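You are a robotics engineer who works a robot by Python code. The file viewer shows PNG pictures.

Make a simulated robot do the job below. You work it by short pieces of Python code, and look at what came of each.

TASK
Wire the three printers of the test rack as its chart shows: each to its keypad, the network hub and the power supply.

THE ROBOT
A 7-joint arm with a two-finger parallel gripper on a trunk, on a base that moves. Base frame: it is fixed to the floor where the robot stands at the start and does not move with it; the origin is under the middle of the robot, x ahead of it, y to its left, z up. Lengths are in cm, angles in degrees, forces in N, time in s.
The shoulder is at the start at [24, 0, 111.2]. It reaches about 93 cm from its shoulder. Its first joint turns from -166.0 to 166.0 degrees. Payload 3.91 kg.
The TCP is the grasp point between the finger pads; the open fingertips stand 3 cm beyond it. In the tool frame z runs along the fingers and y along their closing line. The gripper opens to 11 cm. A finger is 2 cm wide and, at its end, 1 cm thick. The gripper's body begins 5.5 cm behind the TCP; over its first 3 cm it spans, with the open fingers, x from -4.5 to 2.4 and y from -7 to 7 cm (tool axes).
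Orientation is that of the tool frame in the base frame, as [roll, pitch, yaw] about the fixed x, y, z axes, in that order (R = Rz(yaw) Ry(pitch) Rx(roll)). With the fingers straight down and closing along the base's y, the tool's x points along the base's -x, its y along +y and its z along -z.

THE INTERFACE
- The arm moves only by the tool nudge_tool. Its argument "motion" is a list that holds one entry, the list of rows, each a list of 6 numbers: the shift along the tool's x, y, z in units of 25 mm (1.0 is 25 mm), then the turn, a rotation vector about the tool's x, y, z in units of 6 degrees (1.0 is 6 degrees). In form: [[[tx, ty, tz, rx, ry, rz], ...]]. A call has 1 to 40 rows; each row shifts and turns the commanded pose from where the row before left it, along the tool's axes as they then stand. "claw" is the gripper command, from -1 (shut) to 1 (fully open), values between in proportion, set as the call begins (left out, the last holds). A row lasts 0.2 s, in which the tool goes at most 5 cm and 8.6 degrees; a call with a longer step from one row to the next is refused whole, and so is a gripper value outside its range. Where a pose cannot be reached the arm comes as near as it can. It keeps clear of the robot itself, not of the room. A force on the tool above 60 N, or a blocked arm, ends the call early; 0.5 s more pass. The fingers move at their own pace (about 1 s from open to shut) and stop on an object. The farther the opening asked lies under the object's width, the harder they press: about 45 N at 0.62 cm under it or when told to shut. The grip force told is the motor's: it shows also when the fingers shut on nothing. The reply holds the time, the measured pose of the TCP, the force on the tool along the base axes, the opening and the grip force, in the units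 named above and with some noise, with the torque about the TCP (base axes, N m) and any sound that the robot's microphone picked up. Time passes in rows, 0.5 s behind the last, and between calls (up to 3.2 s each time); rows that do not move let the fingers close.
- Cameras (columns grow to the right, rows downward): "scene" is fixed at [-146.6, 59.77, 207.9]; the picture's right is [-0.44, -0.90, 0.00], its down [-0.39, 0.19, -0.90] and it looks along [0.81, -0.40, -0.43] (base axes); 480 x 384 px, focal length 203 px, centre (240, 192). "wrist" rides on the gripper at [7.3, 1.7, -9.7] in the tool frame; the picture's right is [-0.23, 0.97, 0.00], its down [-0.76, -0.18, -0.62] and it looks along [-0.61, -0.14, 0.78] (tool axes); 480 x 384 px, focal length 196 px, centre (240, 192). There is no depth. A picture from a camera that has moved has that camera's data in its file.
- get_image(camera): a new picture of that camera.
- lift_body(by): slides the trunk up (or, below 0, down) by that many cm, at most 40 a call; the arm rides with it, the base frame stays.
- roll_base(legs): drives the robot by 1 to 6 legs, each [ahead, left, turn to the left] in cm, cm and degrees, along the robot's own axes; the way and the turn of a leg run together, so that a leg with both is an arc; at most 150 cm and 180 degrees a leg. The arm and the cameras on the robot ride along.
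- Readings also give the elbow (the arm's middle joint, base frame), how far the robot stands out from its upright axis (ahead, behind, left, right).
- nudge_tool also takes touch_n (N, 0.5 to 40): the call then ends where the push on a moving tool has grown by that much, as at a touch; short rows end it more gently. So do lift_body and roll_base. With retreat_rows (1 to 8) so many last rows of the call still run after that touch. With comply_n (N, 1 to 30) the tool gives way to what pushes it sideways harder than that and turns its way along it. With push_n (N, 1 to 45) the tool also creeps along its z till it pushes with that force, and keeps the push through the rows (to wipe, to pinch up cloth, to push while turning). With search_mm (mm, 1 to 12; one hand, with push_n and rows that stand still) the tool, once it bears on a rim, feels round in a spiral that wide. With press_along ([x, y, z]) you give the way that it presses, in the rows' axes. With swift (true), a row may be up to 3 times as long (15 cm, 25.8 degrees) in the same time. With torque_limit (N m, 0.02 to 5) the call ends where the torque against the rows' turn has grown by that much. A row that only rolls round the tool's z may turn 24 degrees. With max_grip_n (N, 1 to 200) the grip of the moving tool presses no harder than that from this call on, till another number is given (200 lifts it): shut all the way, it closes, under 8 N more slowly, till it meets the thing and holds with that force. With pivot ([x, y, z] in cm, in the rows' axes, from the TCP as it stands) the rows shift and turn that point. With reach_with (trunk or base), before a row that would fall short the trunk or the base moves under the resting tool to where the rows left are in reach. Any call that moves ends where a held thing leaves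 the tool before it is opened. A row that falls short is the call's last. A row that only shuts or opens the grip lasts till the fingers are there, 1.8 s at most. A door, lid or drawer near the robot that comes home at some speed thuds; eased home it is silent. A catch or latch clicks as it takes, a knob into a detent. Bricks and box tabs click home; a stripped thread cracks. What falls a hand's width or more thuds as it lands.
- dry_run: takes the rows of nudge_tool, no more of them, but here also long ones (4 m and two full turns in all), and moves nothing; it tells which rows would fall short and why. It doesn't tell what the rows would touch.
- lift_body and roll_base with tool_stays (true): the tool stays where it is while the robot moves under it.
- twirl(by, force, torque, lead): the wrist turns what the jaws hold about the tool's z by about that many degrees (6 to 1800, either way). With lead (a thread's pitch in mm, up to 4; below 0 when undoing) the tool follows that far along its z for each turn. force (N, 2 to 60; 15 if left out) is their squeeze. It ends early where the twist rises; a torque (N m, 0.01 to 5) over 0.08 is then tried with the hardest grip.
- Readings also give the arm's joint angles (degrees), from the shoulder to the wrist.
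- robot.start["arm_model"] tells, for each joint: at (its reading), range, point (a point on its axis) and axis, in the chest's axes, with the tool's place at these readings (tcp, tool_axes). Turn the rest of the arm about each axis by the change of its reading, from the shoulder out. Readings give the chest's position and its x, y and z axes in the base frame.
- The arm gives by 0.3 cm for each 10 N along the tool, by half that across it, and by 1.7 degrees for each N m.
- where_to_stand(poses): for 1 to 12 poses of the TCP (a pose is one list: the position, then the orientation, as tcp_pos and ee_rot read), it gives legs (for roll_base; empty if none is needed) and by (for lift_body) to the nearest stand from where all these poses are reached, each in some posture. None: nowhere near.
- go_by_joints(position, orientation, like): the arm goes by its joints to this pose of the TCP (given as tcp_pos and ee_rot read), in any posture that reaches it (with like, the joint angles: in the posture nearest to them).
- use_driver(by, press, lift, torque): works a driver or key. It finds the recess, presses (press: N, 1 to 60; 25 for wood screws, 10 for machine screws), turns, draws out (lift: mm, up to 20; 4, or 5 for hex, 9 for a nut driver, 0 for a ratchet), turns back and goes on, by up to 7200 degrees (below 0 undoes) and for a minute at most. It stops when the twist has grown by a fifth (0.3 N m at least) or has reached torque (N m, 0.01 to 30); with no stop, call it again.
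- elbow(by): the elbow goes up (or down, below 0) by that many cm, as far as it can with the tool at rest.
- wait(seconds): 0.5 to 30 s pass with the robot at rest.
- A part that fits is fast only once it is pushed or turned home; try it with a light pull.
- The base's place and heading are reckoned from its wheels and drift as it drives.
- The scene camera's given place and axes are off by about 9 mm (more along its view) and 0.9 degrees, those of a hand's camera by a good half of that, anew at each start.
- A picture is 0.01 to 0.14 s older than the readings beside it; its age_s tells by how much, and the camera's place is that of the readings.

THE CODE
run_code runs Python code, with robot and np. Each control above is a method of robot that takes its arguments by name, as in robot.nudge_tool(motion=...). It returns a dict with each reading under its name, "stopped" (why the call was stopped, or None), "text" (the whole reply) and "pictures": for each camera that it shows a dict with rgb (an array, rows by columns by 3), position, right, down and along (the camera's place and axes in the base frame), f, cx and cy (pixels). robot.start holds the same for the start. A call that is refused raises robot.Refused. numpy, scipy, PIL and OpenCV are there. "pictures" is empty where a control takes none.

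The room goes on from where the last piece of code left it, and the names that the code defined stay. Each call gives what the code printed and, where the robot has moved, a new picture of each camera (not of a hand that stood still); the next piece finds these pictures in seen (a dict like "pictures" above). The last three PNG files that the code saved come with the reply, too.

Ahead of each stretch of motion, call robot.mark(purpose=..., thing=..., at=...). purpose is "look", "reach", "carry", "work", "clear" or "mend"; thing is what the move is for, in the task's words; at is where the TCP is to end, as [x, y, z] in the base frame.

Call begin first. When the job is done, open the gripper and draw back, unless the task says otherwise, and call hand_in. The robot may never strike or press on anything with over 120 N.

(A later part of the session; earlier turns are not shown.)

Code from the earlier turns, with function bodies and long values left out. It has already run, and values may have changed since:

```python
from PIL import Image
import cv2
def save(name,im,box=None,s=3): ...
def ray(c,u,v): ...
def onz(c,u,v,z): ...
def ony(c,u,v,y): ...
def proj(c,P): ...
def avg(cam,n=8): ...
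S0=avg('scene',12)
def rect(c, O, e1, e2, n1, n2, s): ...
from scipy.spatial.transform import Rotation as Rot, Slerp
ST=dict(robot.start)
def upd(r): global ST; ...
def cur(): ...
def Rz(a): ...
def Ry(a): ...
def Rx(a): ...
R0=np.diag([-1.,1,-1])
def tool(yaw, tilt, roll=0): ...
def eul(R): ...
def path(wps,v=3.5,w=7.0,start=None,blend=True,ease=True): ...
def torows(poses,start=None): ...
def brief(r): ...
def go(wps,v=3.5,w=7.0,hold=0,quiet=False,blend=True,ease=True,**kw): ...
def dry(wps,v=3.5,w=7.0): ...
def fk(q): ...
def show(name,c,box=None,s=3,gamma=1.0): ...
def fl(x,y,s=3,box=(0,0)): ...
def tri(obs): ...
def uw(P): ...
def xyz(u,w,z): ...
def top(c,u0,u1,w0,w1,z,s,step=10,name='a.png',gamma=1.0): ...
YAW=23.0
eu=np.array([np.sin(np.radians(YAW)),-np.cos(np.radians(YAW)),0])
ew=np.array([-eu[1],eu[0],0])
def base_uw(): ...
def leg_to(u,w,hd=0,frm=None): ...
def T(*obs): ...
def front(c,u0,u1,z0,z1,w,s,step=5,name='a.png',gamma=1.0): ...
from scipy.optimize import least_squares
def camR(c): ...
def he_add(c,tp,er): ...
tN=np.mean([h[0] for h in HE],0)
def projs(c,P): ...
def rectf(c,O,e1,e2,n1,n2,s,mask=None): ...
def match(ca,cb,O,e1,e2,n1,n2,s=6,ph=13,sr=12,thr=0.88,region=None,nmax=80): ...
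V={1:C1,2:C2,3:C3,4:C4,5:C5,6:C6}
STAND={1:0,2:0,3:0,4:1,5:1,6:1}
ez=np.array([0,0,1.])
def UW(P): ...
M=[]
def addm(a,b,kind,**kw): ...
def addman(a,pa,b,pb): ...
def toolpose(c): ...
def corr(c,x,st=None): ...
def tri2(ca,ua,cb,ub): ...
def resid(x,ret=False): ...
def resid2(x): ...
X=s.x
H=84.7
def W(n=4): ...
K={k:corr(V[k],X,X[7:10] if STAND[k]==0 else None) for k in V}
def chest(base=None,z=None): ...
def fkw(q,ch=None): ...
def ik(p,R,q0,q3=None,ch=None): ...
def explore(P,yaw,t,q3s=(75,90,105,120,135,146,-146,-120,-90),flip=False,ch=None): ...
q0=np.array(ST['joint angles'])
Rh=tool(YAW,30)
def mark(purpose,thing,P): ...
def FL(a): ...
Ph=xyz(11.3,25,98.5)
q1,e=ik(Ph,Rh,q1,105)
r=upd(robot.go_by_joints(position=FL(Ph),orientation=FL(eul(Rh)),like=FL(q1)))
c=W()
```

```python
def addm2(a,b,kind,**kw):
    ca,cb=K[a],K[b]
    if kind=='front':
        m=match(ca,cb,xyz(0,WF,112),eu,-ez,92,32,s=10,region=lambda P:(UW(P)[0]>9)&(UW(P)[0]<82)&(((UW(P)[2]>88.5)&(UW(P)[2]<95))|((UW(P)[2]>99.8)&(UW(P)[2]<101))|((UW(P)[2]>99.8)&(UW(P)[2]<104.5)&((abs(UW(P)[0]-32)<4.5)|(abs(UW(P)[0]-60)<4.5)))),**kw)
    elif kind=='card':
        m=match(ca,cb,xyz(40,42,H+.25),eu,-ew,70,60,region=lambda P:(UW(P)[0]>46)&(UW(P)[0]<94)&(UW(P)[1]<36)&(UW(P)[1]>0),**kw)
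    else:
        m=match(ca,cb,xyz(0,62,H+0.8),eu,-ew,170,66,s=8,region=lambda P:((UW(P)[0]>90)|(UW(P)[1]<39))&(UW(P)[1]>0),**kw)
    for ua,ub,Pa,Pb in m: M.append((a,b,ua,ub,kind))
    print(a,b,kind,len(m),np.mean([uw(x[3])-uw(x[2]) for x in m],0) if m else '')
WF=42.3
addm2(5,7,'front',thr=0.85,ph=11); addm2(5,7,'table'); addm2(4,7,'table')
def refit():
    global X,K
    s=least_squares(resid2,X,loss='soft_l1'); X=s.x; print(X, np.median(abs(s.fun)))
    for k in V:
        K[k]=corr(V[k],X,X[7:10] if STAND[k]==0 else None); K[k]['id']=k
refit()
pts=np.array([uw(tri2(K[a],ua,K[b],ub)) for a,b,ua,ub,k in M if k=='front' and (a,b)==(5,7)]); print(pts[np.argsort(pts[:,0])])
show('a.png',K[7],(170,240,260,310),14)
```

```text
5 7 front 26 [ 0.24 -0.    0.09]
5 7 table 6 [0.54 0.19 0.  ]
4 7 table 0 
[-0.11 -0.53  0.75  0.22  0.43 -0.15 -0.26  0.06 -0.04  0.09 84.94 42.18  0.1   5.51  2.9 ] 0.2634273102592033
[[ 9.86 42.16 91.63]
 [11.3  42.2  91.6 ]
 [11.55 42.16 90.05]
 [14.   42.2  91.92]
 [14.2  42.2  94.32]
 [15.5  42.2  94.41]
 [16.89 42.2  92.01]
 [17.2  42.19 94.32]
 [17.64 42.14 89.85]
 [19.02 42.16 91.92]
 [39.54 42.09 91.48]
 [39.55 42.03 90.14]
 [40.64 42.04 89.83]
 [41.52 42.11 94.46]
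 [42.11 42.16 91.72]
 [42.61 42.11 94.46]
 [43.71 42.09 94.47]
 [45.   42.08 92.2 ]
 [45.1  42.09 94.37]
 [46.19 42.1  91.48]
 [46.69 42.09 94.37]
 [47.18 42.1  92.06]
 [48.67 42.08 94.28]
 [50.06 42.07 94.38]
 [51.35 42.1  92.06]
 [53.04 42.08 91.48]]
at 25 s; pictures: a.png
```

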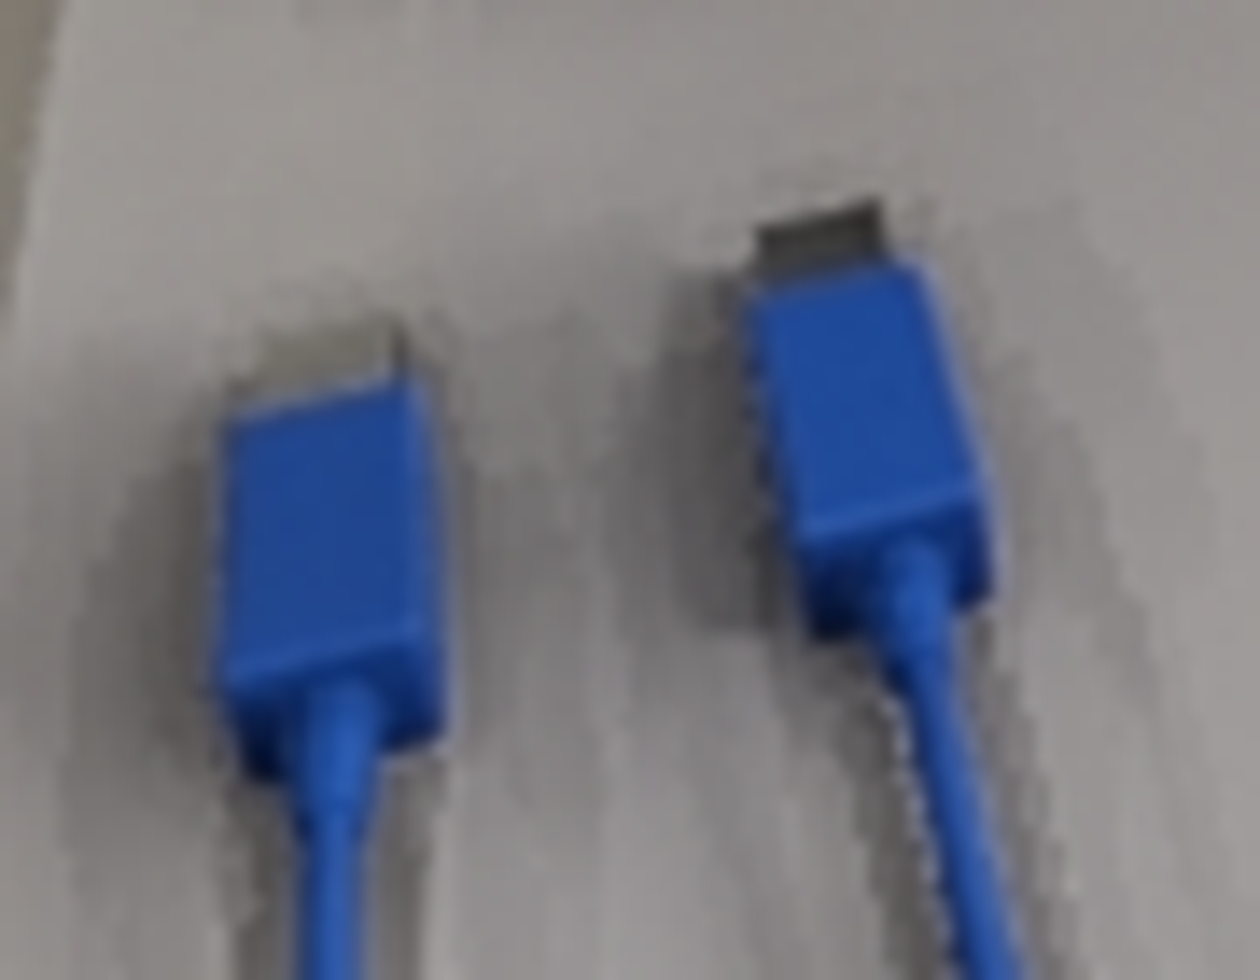

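```python
WF=42.15; H=84.85
def sync():
    c=robot.get_image(camera='wrist')['pictures']['wrist']; p,R=toolpose(c); ST['P']=p; ST['R']=R; ST['Pt']=ST['time_s']; return p,R
def cur():
    if ST.get('Pt')!=ST['time_s']: sync()
    return ST['P'].copy(),ST['R'].copy()
def claw(wd): return float(np.clip(2*wd/11-1,-1,1))
def state():
    p,R=cur(); z=R[:,2]; y=R[:,1]
    Q=Rz(-YAW)@R@R0.T; a=Rot.from_matrix(Q).as_euler('ZXY',degrees=True)
    F=np.array(ST['ft_force']); Tq=np.array(ST['ft_torque'])
    print('uwz',uw(p),'yaw %.2f roll %.2f tilt %.2f'%(a[0],a[1],-a[2]),'F(u,w,z)',np.array([F@eu,F@ew,F[2]]),'T',np.array([Tq@eu,Tq@ew,Tq[2]]),'grip',ST['grip_width'],ST['grasp_force'],'elbow',uw(ST['elbow']).round(0),'q',np.round(ST['joint angles']).astype(int),'t',ST['time_s'])
def brief(r):
    known={'time_s','tcp_pos','ee_rot','ft_force','ft_torque','grip_width','grasp_force','joint angles','elbow','robot x, y, heading','trunk travel left (down, up)','stands out','chest position','chest axes',"joints allow a turn about the tool's z of"}
    state()
    if r.get('stopped'): print('   STOPPED',r['stopped'])
    for l in r['text'].split('\n'):
        if l.split(':')[0] not in known: print('   >',l)
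im=top(K[7],4,16,27,37,H+1.15,90,step=1,name='a.png')
Rg=tool(YAW+0.5,30)
mark('reach','blue network cable for printer A',xyz(10.95,30.7,H+3.25))
r=go([(xyz(10.95,30.2,93),Rg),(xyz(10.95,30.7,H+3.9),Rg)],v=2.2,claw=claw(3.3))
c=W(); K[c['id']]=c; show('b.png',c)
```

```text
uwz [10.99 30.68 88.81] yaw 0.39 roll 0.18 tilt 30.07 F(u,w,z) [-0.56 -1.07 -0.2 ] T [-0.02 -0.01  0.  ] grip 3.29 0.1 elbow [ 21. -13. 116.] q [ -89  100  109   83 -110  -43   13] t 27.2
at 27 s; pictures: scene, wrist, a.png, b.png
```

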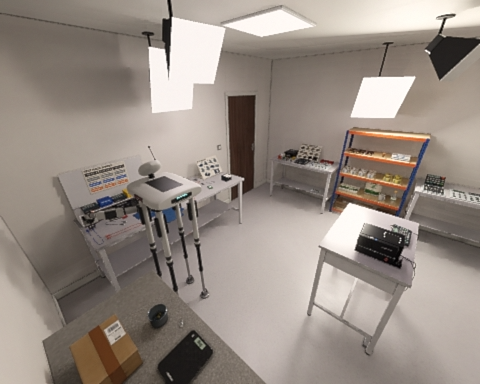

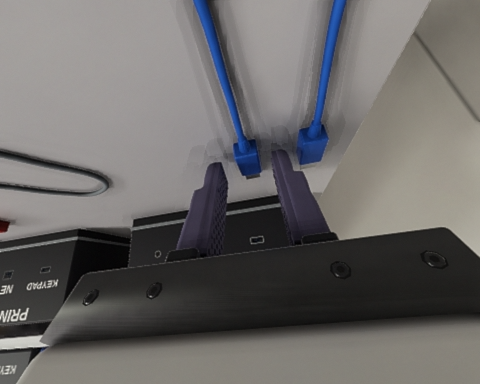

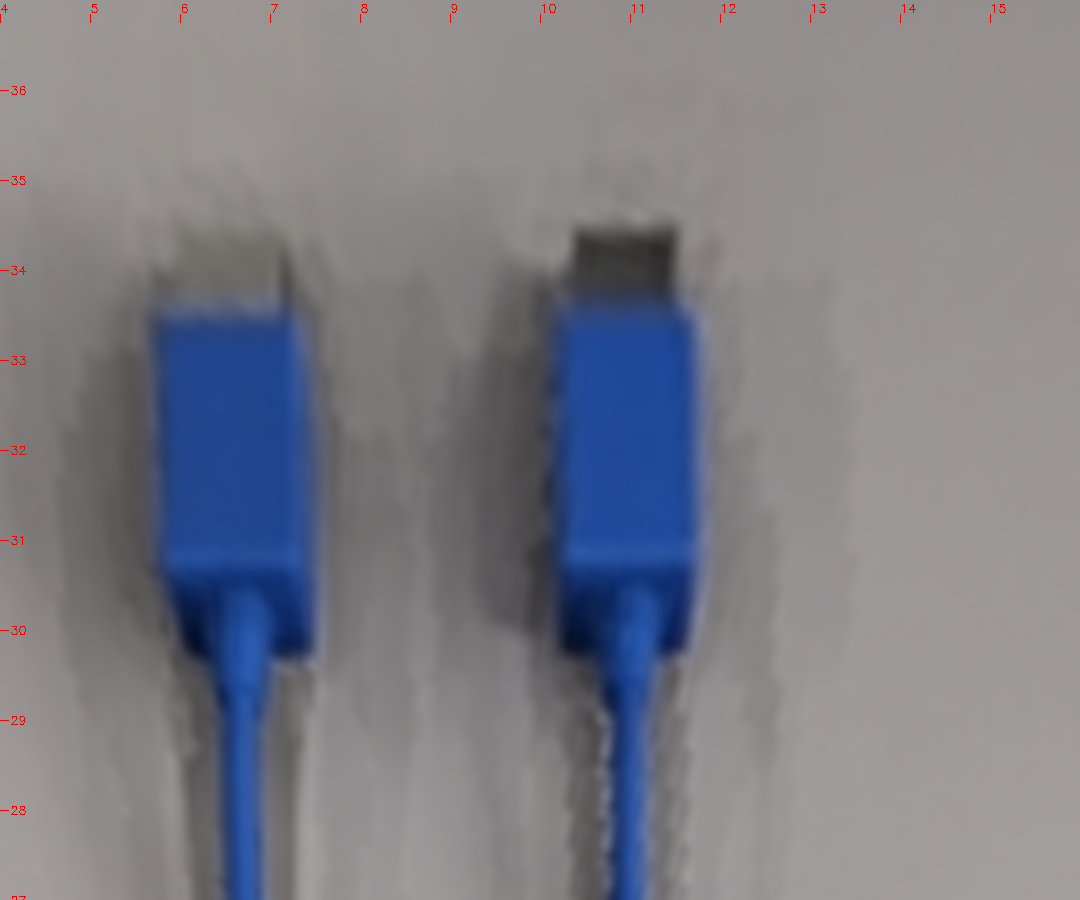

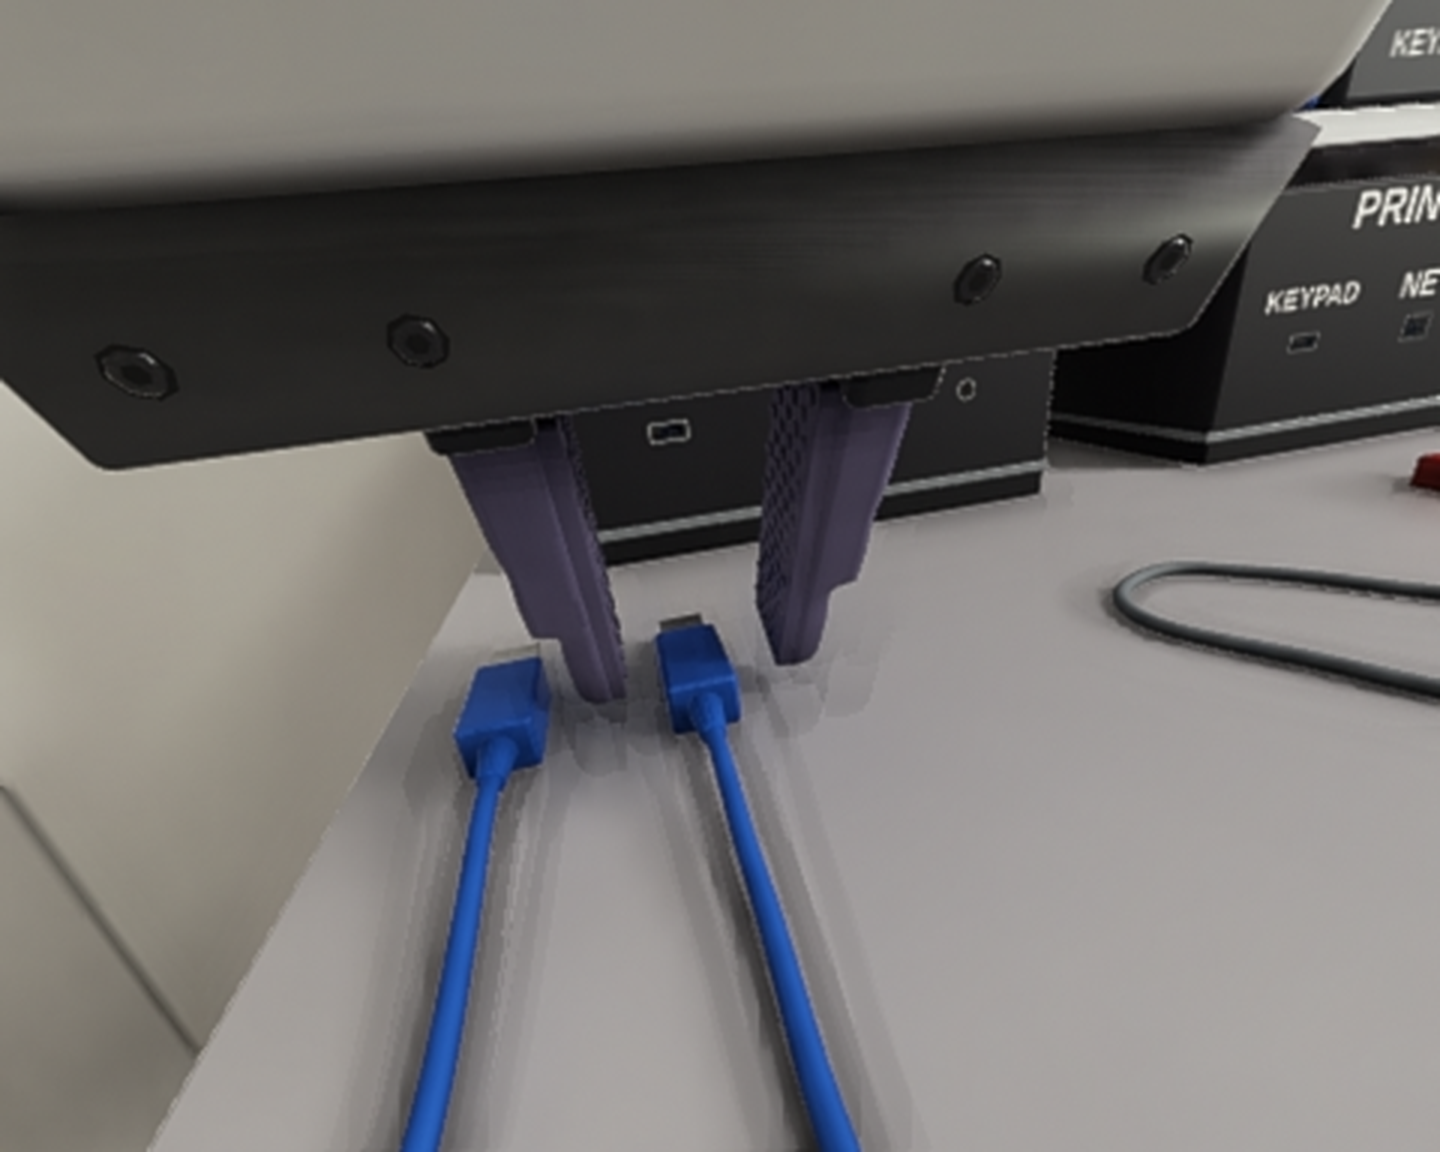

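```python
p,R=cur()
r=go([(p-[0,0,1.2],None)],v=0.15,ease=False,blend=False,touch_n=2.5)
c=W(); K[c['id']]=c; show('a.png',c,(140,180,290,270),9)
```

```text
uwz [11.02 30.58 88.  ] yaw 0.39 roll 0.16 tilt 30.15 F(u,w,z) [-0.04  0.67 -0.2 ] T [0.05 0.01 0.01] grip 3.29 0.2 elbow [ 21. -13. 116.] q [ -89  100  109   82 -110  -43   13] t 29.0
   STOPPED stopped in row 7: the force on the tool changed by as much as was asked; the commanded pose now lies on the row's line, as far along as the tool got
   > stopped in row 7: the force on the tool changed by as much as was asked; the commanded pose now lies on the row's line, as far along as the tool got
at 29 s; pictures: scene, wrist, a.png
```

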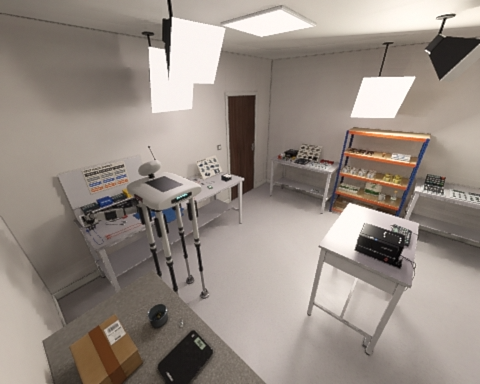

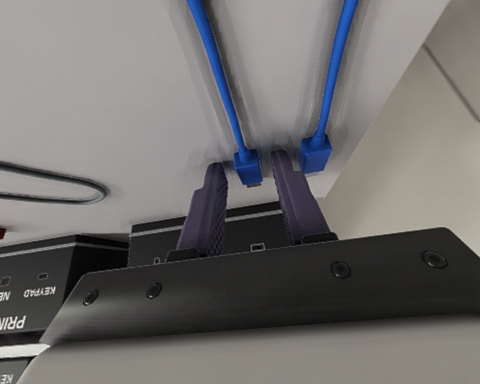

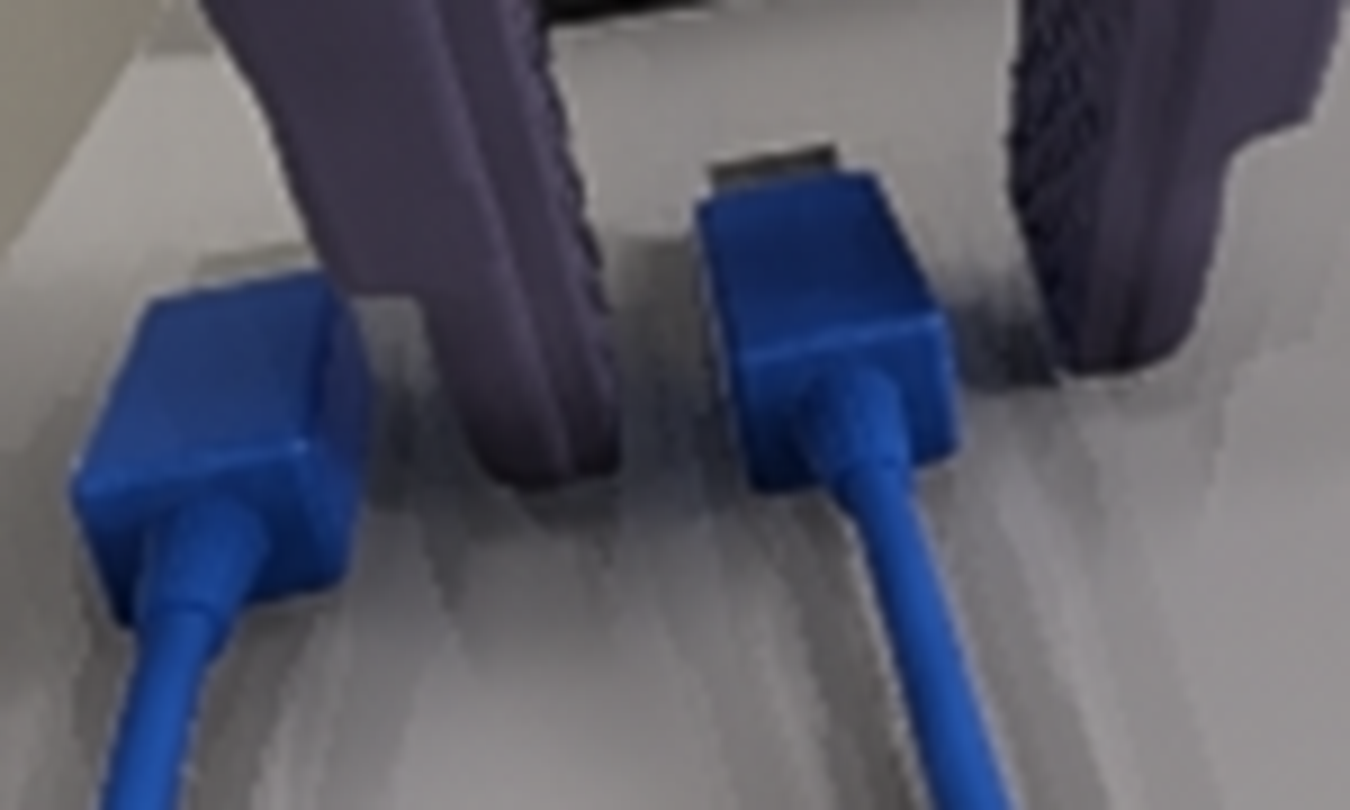

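```python
H=84.87
a7=[(750,292),(920,262),(797,532),(975,490),(812,642),(992,595),(753,228),(878,197)]
a9=[(697,205),(877,172),(735,362),(948,315),(755,495),(960,452),(708,165),(836,143)]
for n,a,b in zip('TFL TFR TRL TRR BRL BRR tipL tipR'.split(),a7,a9):
    P,e=tri([(K[7],*fl(*a,14,(170,240))),(K[9],*fl(*b,9,(140,180)))]); print(n,uw(P),e)
p,R=cur()
rows=torows([(p+[0,0,0.07],R)])+[[0.]*6]
r=upd(robot.nudge_tool(motion=[rows+[[0.]*6]*3],claw=-1)); brief(r)
c=W(); K[c['id']]=c; show('a.png',c,(140,150,290,270),9)
```

```text
TFL [10.22 33.84 85.82] [0.01 0.01]
TFR [11.76 33.59 85.94] [0.02 0.02]
TRL [10.25 31.   85.85] [0.01 0.01]
TRR [11.74 30.79 86.02] [0.05 0.05]
BRL [10.23 30.91 84.77] [0. 0.]
BRR [11.75 30.9  84.79] [0.04 0.04]
tipL [10.37 34.66 85.83] [0.01 0.01]
tipR [11.56 34.76 85.78] [0.02 0.02]
uwz [10.99 30.71 88.21] yaw 0.40 roll 0.21 tilt 30.10 F(u,w,z) [ 0.08  0.18 -0.8 ] T [-0.04 -0.04 -0.04] grip 1.5 45.3 elbow [ 21. -13. 116.] q [ -89  100  109   82 -110  -43   13] t 30.8
   > mean force: [0.11, -0.04, -0.03]
at 31 s; pictures: scene, wrist, a.png
```

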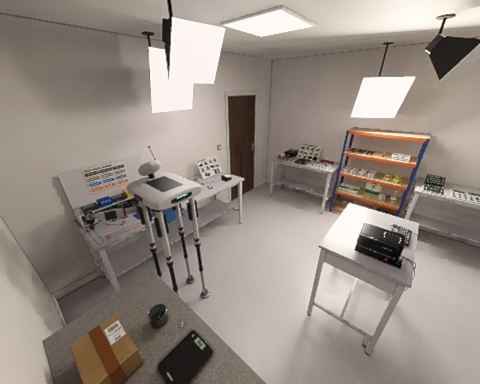

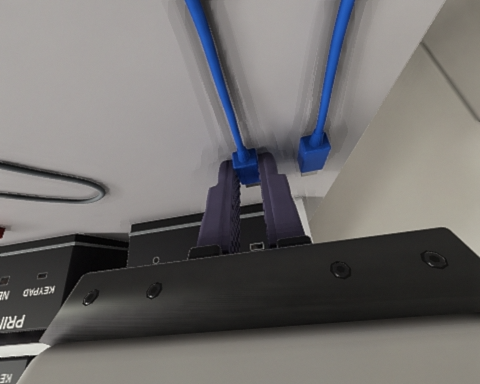

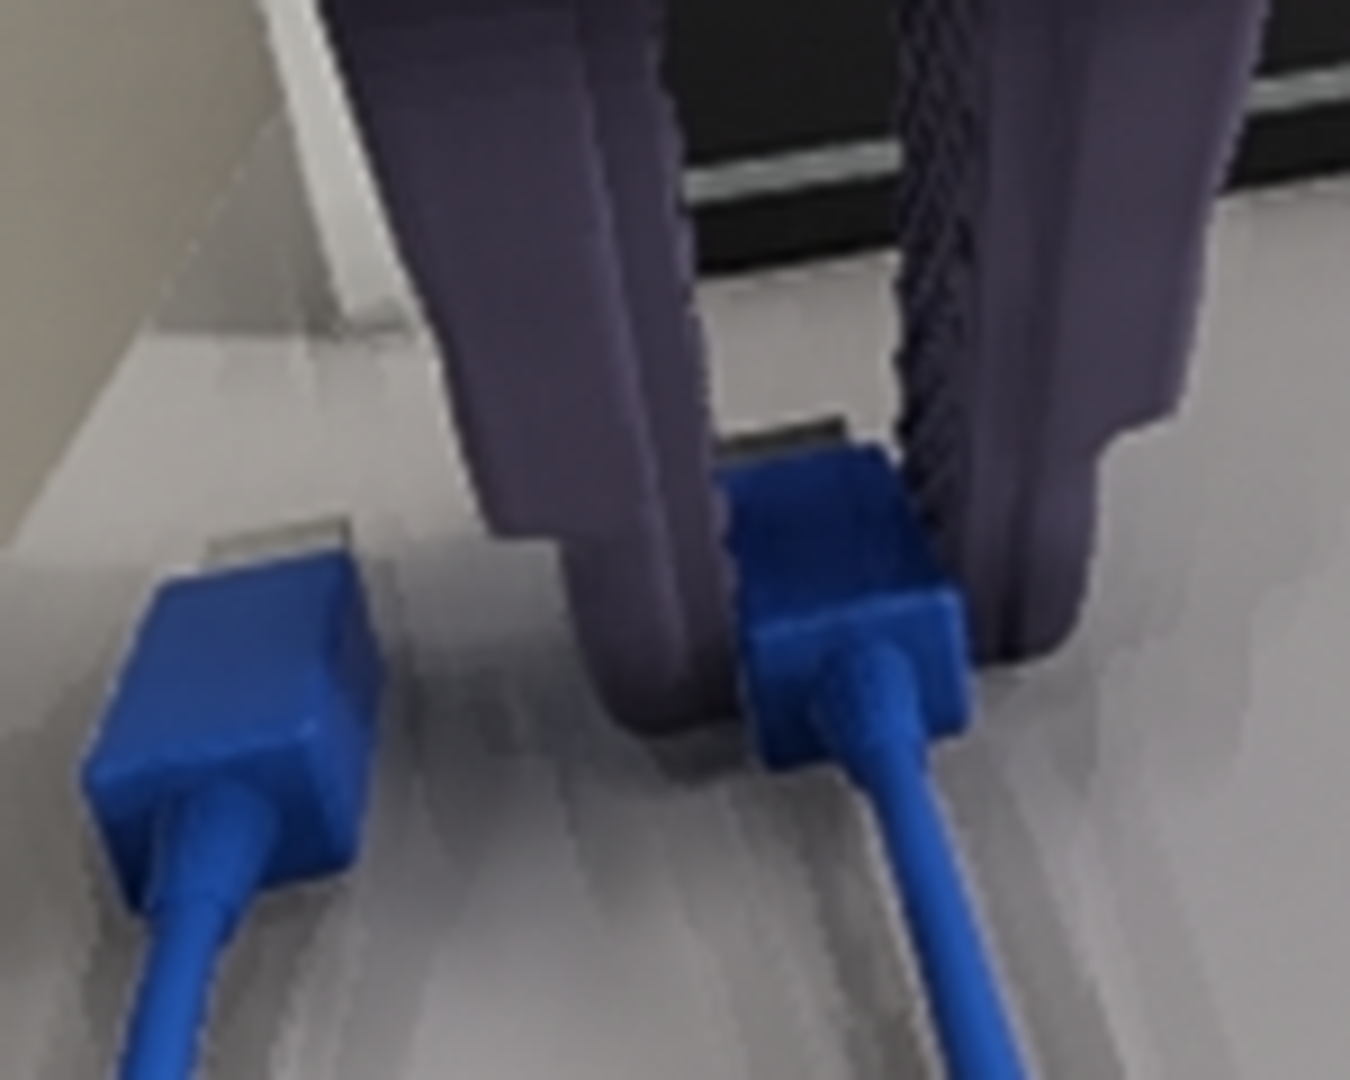

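```python
PORT={'Ak':(12.05,89.77),'An':(18.1,89.77),'Ap':(24.1,89.77),'Bk':(40.1,89.77),'Bn':(46.1,89.77),'Bp':(52.1,89.77),'Ck':(68.1,89.77),'Cn':(74.1,89.77),'Cp':(80.1,89.77),
 'KA':(20.1,100.15),'N1':(28.3,100.35),'N2':(32.1,100.35),'N3':(35.9,100.35),'KB':(48.1,100.15),'P1':(56.3,100.35),'P2':(60.1,100.35),'P3':(63.9,100.35),'KC':(76.1,100.15)}
def portfit(c,name,wf=None,sr=0.5,guess=None):
    u,z=PORT[name] if guess is None else guess; s=20; wf=WF if wf is None else wf
    hw,hh=(0.65,0.65) if name[1]=='p' or name[0]=='P' else ((1.0,0.8) if name[1]=='n' or name[0]=='N' else (1.0,0.65))
    g,m,P=rectf(c,xyz(u-2,wf,z+2),eu,-ez,4.05,4.05,s,np.ones((384,480),np.uint8))
    g=np.sqrt(g.clip(0)).mean(2); g=cv2.GaussianBlur(g,(0,0),1.0)
    a,b=int(hw*s),int(hh*s); n=int(sr*s); S=np.zeros((2*n+1,2*n+1))
    for i in range(-n,n+1):
        for j in range(-n,n+1):
            t=g[40+i-b:40+i+b+1,40+j-a:40+j+a+1]; t=t-t.mean()
            S[i+n,j+n]=((t*t[::-1]).sum()+(t*t[:,::-1]).sum()+(t*t[::-1,::-1]).sum())/3/((t*t).sum()+1e-6)
    iy,ix=np.unravel_index(S.argmax(),S.shape)
    def sub(v,i): return i if i in(0,len(v)-1) else i+0.5*(v[i-1]-v[i+1])/(v[i-1]-2*v[i]+v[i+1])
    return np.array([u+(sub(S[iy],ix)-n)/s,z-(sub(S[:,ix],iy)-n)/s,S.max()])
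for n,vs in dict(Ak=(5,7,8,9),An=(5,7),Ap=(5,8,9),Bk=(5,7,8,9),Bn=(5,7,8),Bp=(5,7),Ck=(5,),Cn=(5,),Cp=(5,1),N2=(5,),N3=(5,),KB=(5,7),P1=(7,),P2=(6,),P3=(1,6),KC=(1,5)).items():
    print(n,*[portfit(K[v],n) for v in vs])
# plug models: axes (f along the plug, l left, v up), origin at the middle of the body's rear face
PM={'blue':dict(L=2.8,W=1.5,Hh=1.1,tl=1.15,tw=1.17,th=0.8)}
def mpts(m):
    L,W_,Hh,tl,tw,th=[m[k] for k in('L','W','Hh','tl','tw','th')]
    return dict(TFL=(L,W_/2,Hh/2),TFR=(L,-W_/2,Hh/2),TRL=(0,W_/2,Hh/2),TRR=(0,-W_/2,Hh/2),BRL=(0,W_/2,-Hh/2),BRR=(0,-W_/2,-Hh/2),BFL=(L,W_/2,-Hh/2),BFR=(L,-W_/2,-Hh/2),
      tTL=(L+tl,tw/2,th/2),tTR=(L+tl,-tw/2,th/2),tBL=(L+tl,tw/2,-th/2),tBR=(L+tl,-tw/2,-th/2),rTL=(L,tw/2,th/2),rTR=(L,-tw/2,th/2),rBL=(L,tw/2,-th/2),rBR=(L,-tw/2,-th/2),C=(0,0,0),tip=(L+tl,0,0))
EDG=[('TFL','TFR'),('TFL','TRL'),('TFR','TRR'),('TRL','TRR'),('TRL','BRL'),('TRR','BRR'),('BRL','BRR'),('tTL','tTR'),('tTL','rTL'),('tTR','rTR'),('tTL','tBL'),('tTR','tBR'),('tBL','tBR')]
def fitplug(c,obs,m,o0,R0_,sig=(0.1,0.1,0.15,1.5,3,1.5)):
    mp=mpts(m)
    def pose(x): return o0+R0_@x[:3],R0_@Rot.from_rotvec(np.radians(x[3:])).as_matrix()
    def f(x):
        o,R=pose(x); return np.r_[np.concatenate([(proj(c,o+R@np.array(mp[k]))-np.array(v))/0.5 for k,v in obs.items()]),x/np.array(sig)]
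    s=least_squares(f,np.zeros(6)); print('fit d(f,l,v,roll,pitch-down,yaw)',s.x,'res px',(s.fun[:-6]*0.5).round(1)); return pose(s.x)
def Z(d,s,box): return {k:fl(*v,s,box) for k,v in d.items()}
c=K[10]
o,Rp=fitplug(c,Z(dict(TRL=(745,630),TRR=(958,588),BRL=(765,772),BRR=(968,725),tTR=(846,415),TFR=(882,445)),9,(140,150)),PM['blue'],xyz(10.99,30.95,H+0.55),Rz(YAW+0.4))
p,R=cur(); HOLD=dict(o=R.T@(o-p),R=R.T@Rp,m=PM['blue']); print(uw(o),HOLD['o'])
```

```text
Ak [12.11 89.86  0.88] [12.05 89.84  0.88] [12.02 89.84  0.87] [12.1  89.85  0.85]
An [18.1  89.86  0.91] [18.12 89.85  0.89]
Ap [24.08 89.84  0.89] [24.04 89.84  0.9 ] [24.2  89.85  0.84]
Bk [40.11 89.88  0.88] [40.23 89.91  0.75] [40.05 89.81  0.86] [40.36 89.81  0.89]
Bn [46.08 89.84  0.86] [46.24 89.91  0.98] [46.03 89.8   0.87]
Bp [52.14 89.93  0.87] [52.28 89.92  0.78]
Ck [68.06 89.92  0.74]
Cn [74.09 89.93  0.89]
Cp [80.09 89.9   0.9 ] [80.12 90.16  0.93]
N2 [ 32.11 100.39   0.97]
N3 [ 35.9  100.39   0.97]
KB [ 48.09 100.19   0.92] [ 48.19 100.26   0.97]
P1 [ 56.39 100.49   0.96]
P2 [ 59.91 100.56   0.71]
P3 [ 63.99 100.56   0.99] [ 63.7  100.48   0.98]
KC [ 76.16 100.4    0.96] [ 76.06 100.21   0.85]
fit d(f,l,v,roll,pitch-down,yaw) [-0.06 -0.05  0.18  0.16  0.76 -0.36] res px [-0.1 -0.3  0.5 -0.5 -0.3  0.8 -0.   0.1  0.2 -0.1 -0.1 -0. ]
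[11.04 30.89 85.6 ] [ 1.15 -0.06  2.35]
at 31 s; pictures: none, as the robot has not moved
```

```python
for k in PORT:
    if k[0] in 'ABC': PORT[k]=(PORT[k][0] if k!='Ak' else 12.1,89.87)
    elif k[0]=='K': PORT[k]=(PORT[k][0],100.22)
    else: PORT[k]=(PORT[k][0],100.42)
OFF=np.zeros(3)   # rack offset (u,w,z) as seen lately
def tipof(): return HOLD['o']+HOLD['R']@np.array(mpts(HOLD['m'])['tip'])
def pose_for(name,d,du=0,dz=0,yaw=0,pitch=0):
    Rp=Rz(YAW+yaw)@Ry(pitch); R=Rp@HOLD['R'].T
    return xyz(PORT[name][0]+OFF[0]+du,WF+OFF[1]-d,PORT[name][1]+OFF[2]+dz)-R@tipof(),R
def tipnow():
    p,R=cur(); return uw(p+R@tipof())
def overlay(c,name,ports=(),box=(140,130,290,260),s=9,plug=True,gamma=0.7,poses=()):
    im=np.asarray(c['rgb'],float)[::-1,::-1]; im=(255*(im/255)**gamma).clip(0,255)[box[1]:box[3],box[0]:box[2]].astype(np.uint8)
    im=np.array(Image.fromarray(im).resize((im.shape[1]*s,im.shape[0]*s),Image.LANCZOS))
    def px(P):
        u,v=proj(c,P); return (int(round((480-u-box[0])*s)),int(round((384-v-box[1])*s)))
    L=list(poses)
    if plug:
        p,R=toolpose(V[c['id']]); L.append((p+R@HOLD['o'],R@HOLD['R'],HOLD['m']))
    for o,Rp,m in L:
        mp=mpts(m)
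        for a,b in EDG: cv2.line(im,px(o+Rp@np.array(mp[a])),px(o+Rp@np.array(mp[b])),(255,255,0),1,cv2.LINE_AA)
    for n in ports:
        u,z=PORT[n]; u+=OFF[0]; z+=OFF[2]; w=WF+OFF[1]
        cv2.line(im,px(xyz(u-.9,w,z)),px(xyz(u+.9,w,z)),(255,0,0),1,cv2.LINE_AA); cv2.line(im,px(xyz(u,w,z-.7)),px(xyz(u,w,z+.7)),(255,0,0),1,cv2.LINE_AA)
    Image.fromarray(im).save(name)
def snap(n=4):
    c=W(n); K[c['id']]=c; return c
p,R=cur(); P1,R1=pose_for('An',2.0)
mark('carry','blue network plug to printer A NET',pose_for('An',-1.15)[0])
r=go([(p+[0,0,3.0]+0.5*eu+0.5*ew,R),(P1-1.2*ew-0.5*eu,R1),(P1,R1)],v=2.0)
c=snap(); print(tipnow())
for n in('Ak','Ap','Bk'): print(n,portfit(c,n),PORT[n])
overlay(c,'a.png',['Ak','An','Ap'],box=(130,125,310,245),s=8)
```

```text
uwz [17.92 36.01 92.43] yaw 0.50 roll -0.16 tilt 30.45 F(u,w,z) [-0.34 -0.29  0.1 ] T [-0.01  0.    0.03] grip 1.5 45.3 elbow [ 22.  -9. 120.] q [ -82  106  109   86 -108  -43    0] t 32.6
[17.98 40.16 89.8 ]
Ak [11.9  89.86  0.95] (12.1, 89.87)
Ap [24.01 89.86  0.97] (24.1, 89.87)
Bk [40.13 89.87  0.92] (40.1, 89.87)
at 33 s; pictures: scene, wrist, a.png
```

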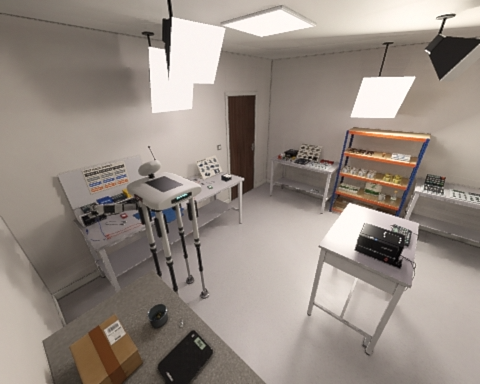

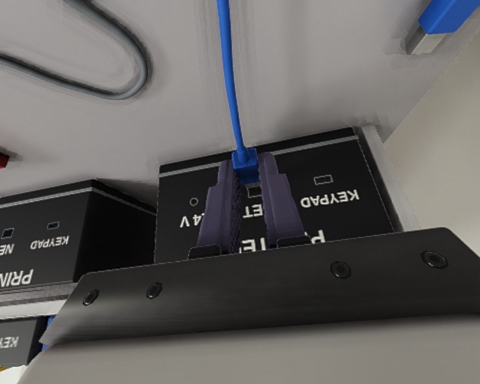

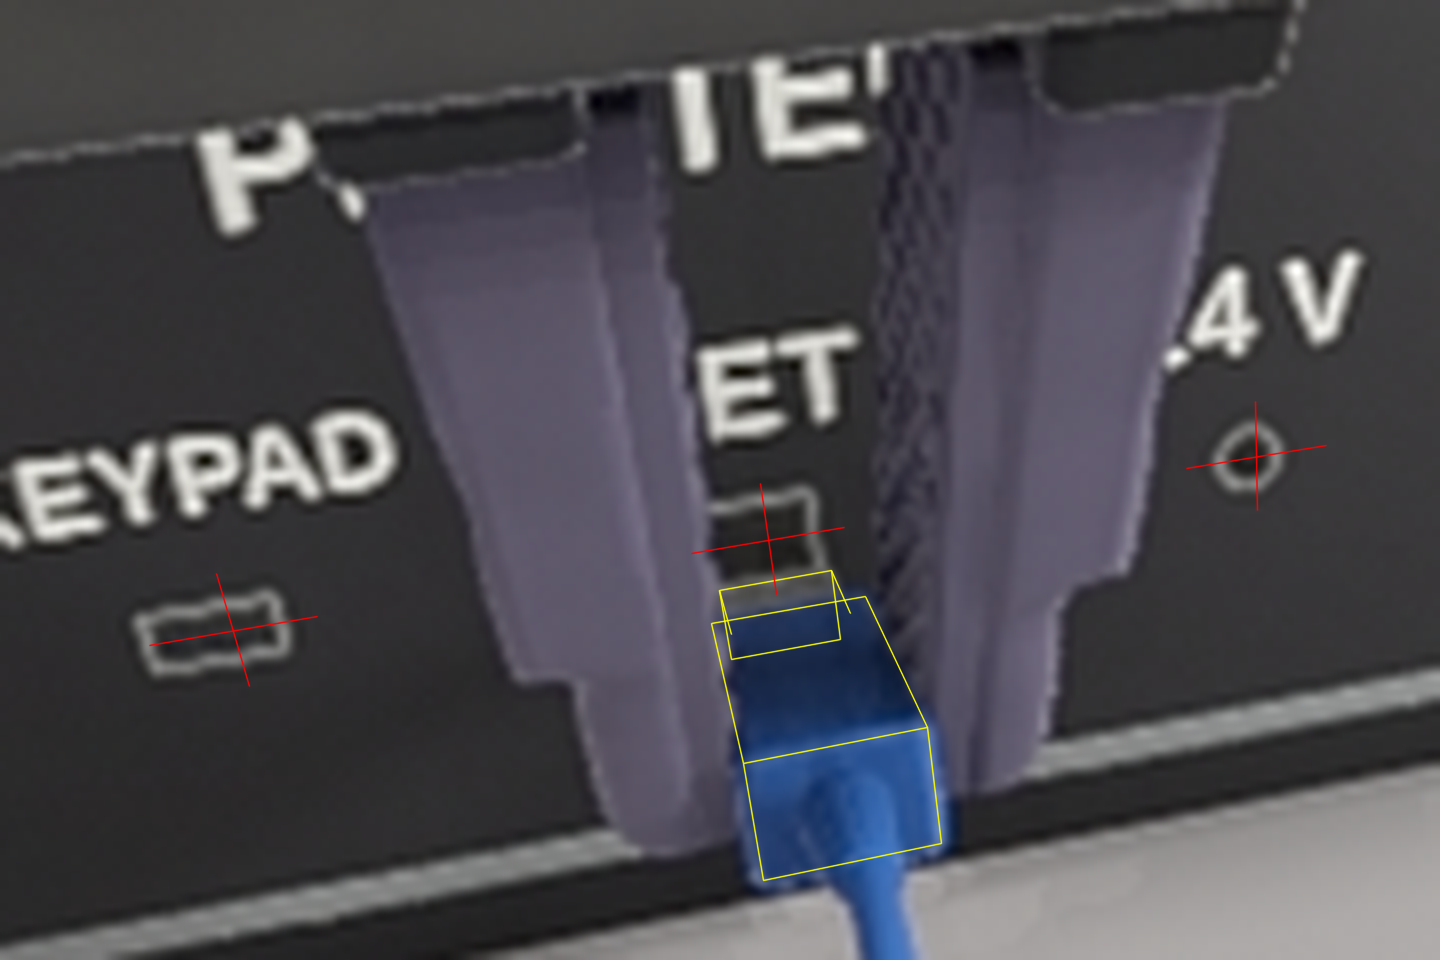

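```python
def register(c,names,fixw=None):
    global OFF
    obs=[]
    for n in names:
        f=portfit(c,n,wf=WF+OFF[1],guess=(PORT[n][0]+OFF[0],PORT[n][1]+OFF[2]))
        if f[2]>0.8: obs.append((n,proj(c,xyz(f[0],WF+OFF[1],f[1]))))
        else: print('  weak',n,f)
    o0=OFF.copy()
    def f(x): return np.r_[np.concatenate([(proj(c,xyz(PORT[n][0]+x[0],WF+x[1],PORT[n][1]+x[2]))-uv)/0.3 for n,uv in obs]),(x-o0)/np.array([1,0.2 if fixw is None else fixw,1])]
    s=least_squares(f,o0); OFF=s.x; print('OFF',OFF,'res px',(s.fun[:-3]*0.3).round(1),[n for n,_ in obs])
def err(name):
    t=tipnow(); return np.array([t[0]-PORT[name][0]-OFF[0],t[1]-WF-OFF[1],t[2]-PORT[name][1]-OFF[2]])
register(c,['Ak','Ap','Bk']); print(err('An'))
P1,R1=pose_for('An',0.8); P2,_=pose_for('An',-1.3)
r=go([(P1,R1),(P2,R1)],v=0.3,ease=False,blend=False,touch_n=5)
print(err('An')); c=snap(); overlay(c,'a.png',['Ak','An','Ap'],box=(130,125,310,245),s=8)
```

```text
OFF [-0.16 -0.14  0.05] res px [-0.   0.   0.   0.  -0.  -0.1] ['Ak', 'Ap', 'Bk']
[ 0.03 -1.85 -0.12]
uwz [18.04 38.57 92.35] yaw 0.46 roll 0.20 tilt 30.98 F(u,w,z) [-1.64  2.54 -1.4 ] T [ 0.05 -0.    0.  ] grip 1.5 44.9 elbow [ 22.  -7. 118.] q [ -79  104  108   82 -107  -44    1] t 35.4
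   STOPPED stopped in row 11: the force on the tool changed by as much as was asked; the commanded pose now lies on the row's line, as far along as the tool got
   > stopped in row 11: the force on the tool changed by as much as was asked; the commanded pose now lies on the row's line, as far along as the tool got
[ 0.14  0.73 -0.16]
at 35 s; pictures: scene, wrist, a.png
```

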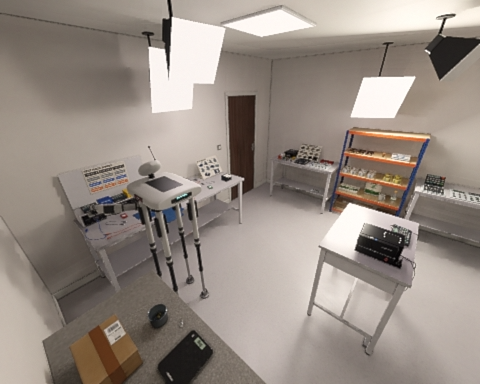

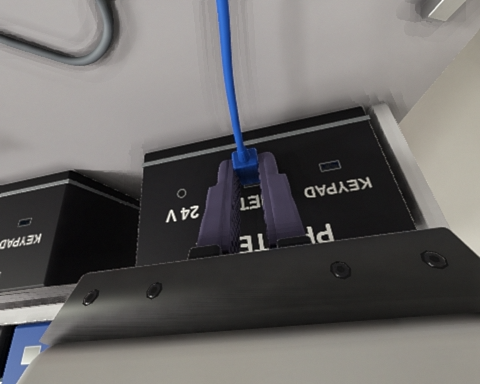

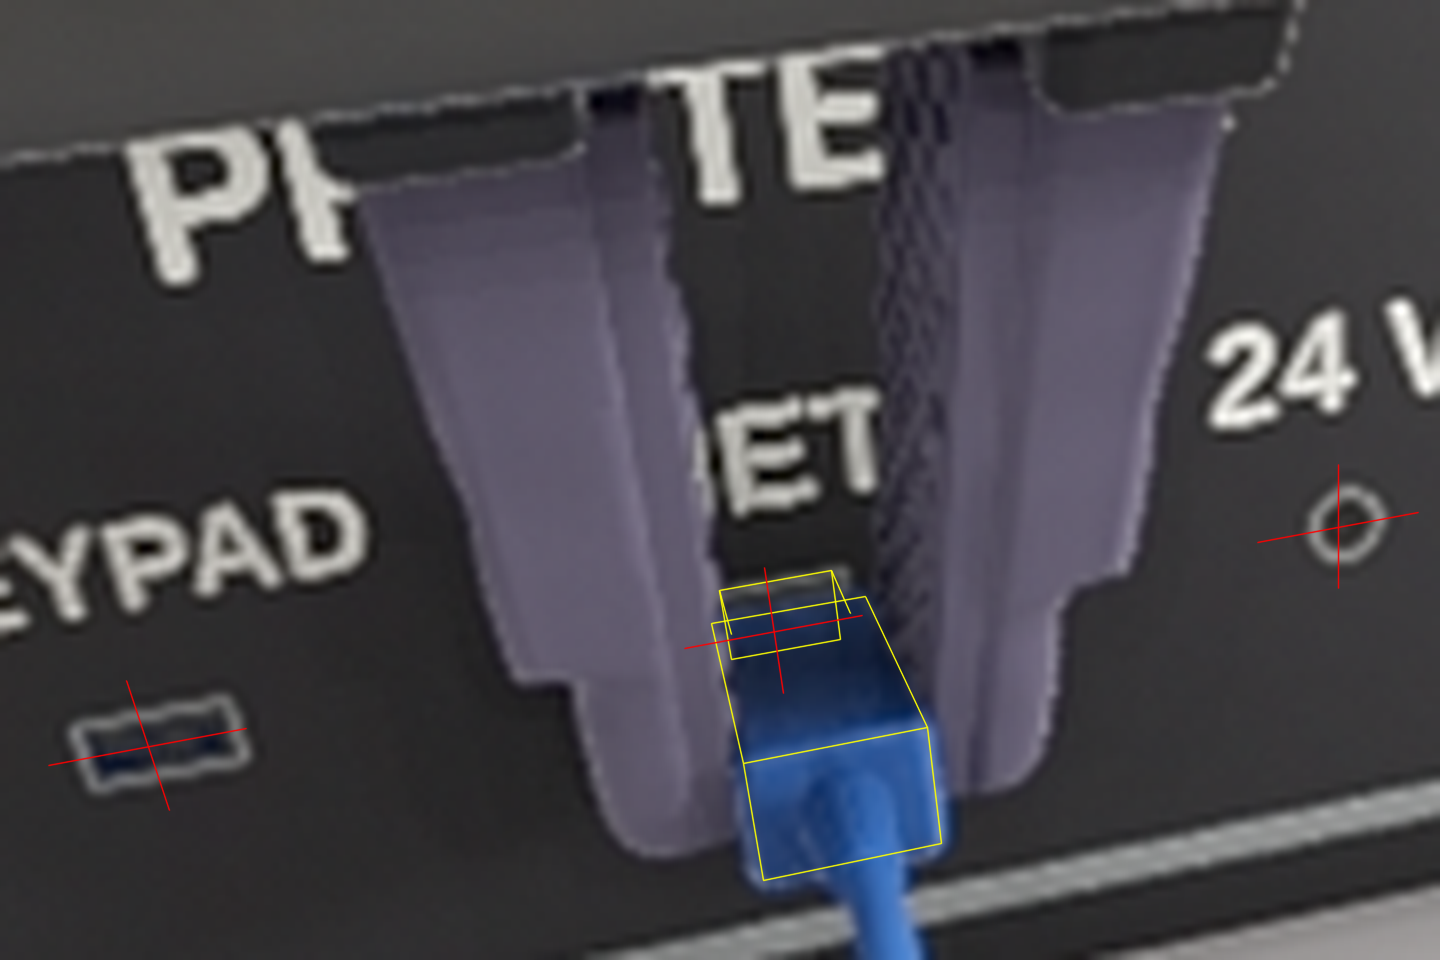

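```python
def axis_tool(): 
    p,R=cur(); return FL(R.T@ew)
mark('work','blue network plug into printer A NET',pose_for('An',-1.15)[0])
r=upd(robot.nudge_tool(motion=[[[0.]*6]*6],push_n=20,press_along=axis_tool())); brief(r)
c=snap(); register(c,['Ak','Ap','Bk']); print(err('An')); overlay(c,'a.png',['Ak','An','Ap'],box=(130,125,310,245),s=8)
```

```text
uwz [17.95 39.43 92.52] yaw 0.21 roll -0.03 tilt 29.99 F(u,w,z) [  5.5  -17.76   0.  ] T [-0.39 -0.15 -0.16] grip 1.5 44.8 elbow [ 22.  -6. 118.] q [ -77  103  108   79 -108  -46    2] t 36.9
   > mean force: [-8.14, -6.28, -0.38]
   > heard: snap
OFF [-0.1  -0.05  0.13] res px [ 0.  -0.1 -0.1  0.1  0.  -0.1] ['Ak', 'Ap', 'Bk']
[ 0.02  1.46 -0.16]
at 37 s; pictures: scene, wrist, a.png
```

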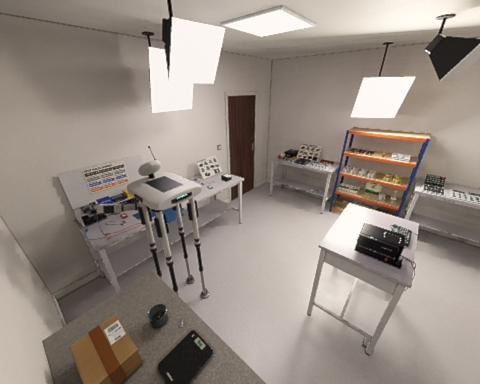

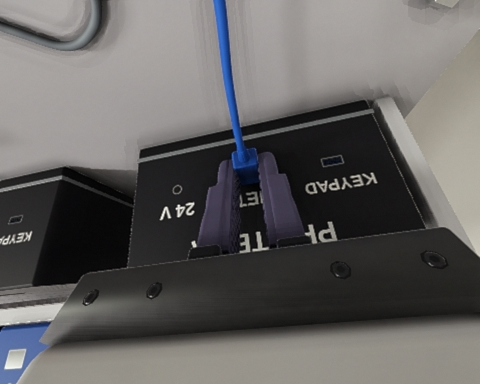

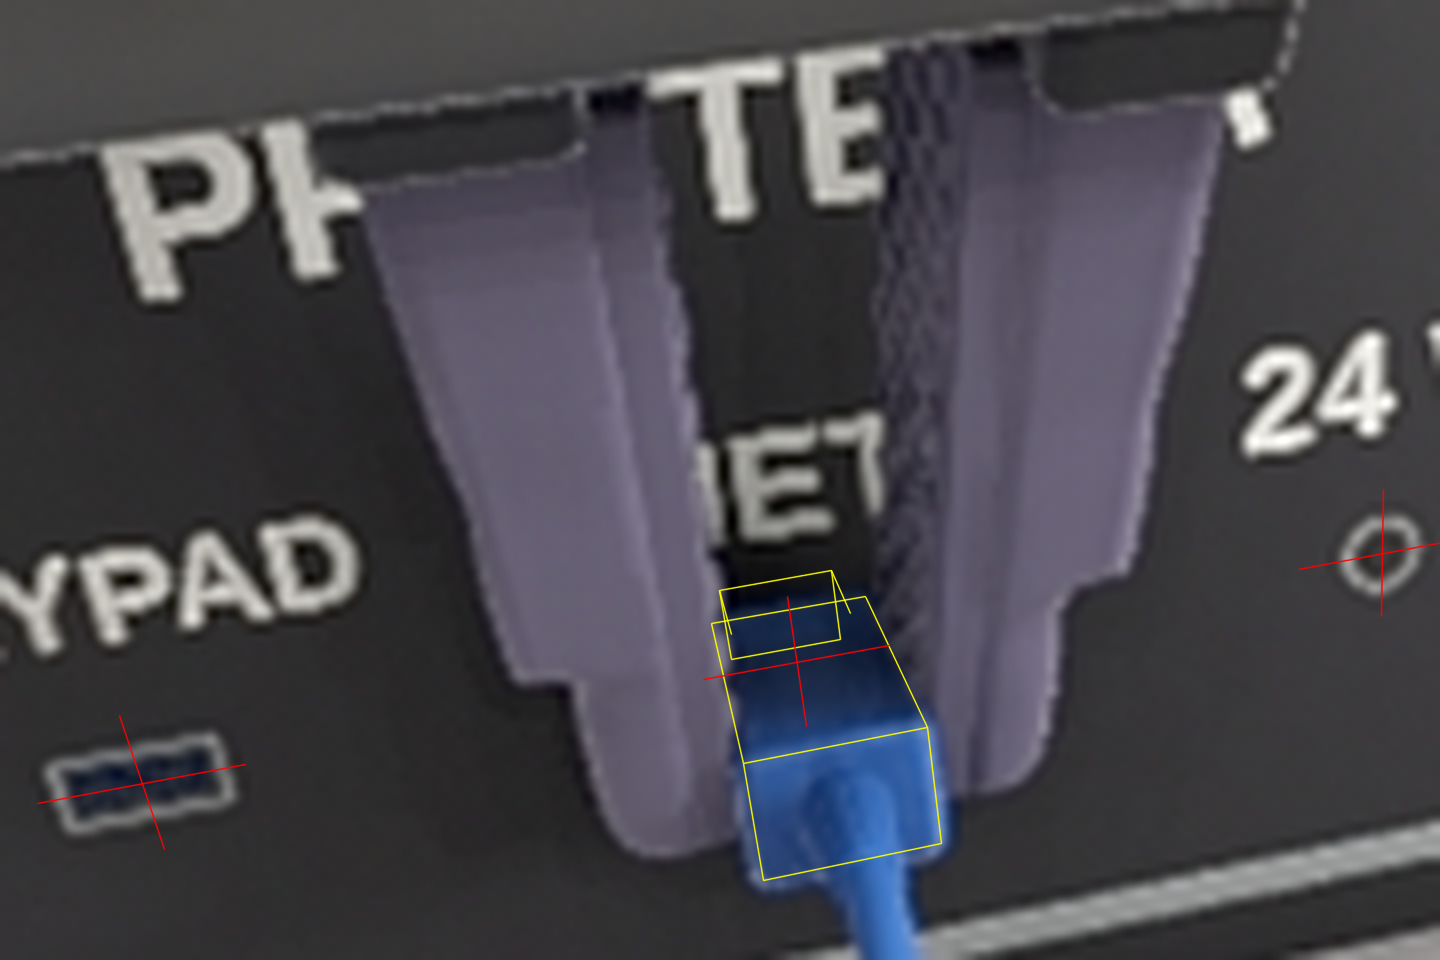

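```python
top(K[4],0,50,-4,42,H+0.8,28,step=2,name='a.png')
top(S0,0,50,-4,42,H+0.8,20,step=2,name='b.png');
```

```text
at 37 s; pictures: a.png, b.png
```

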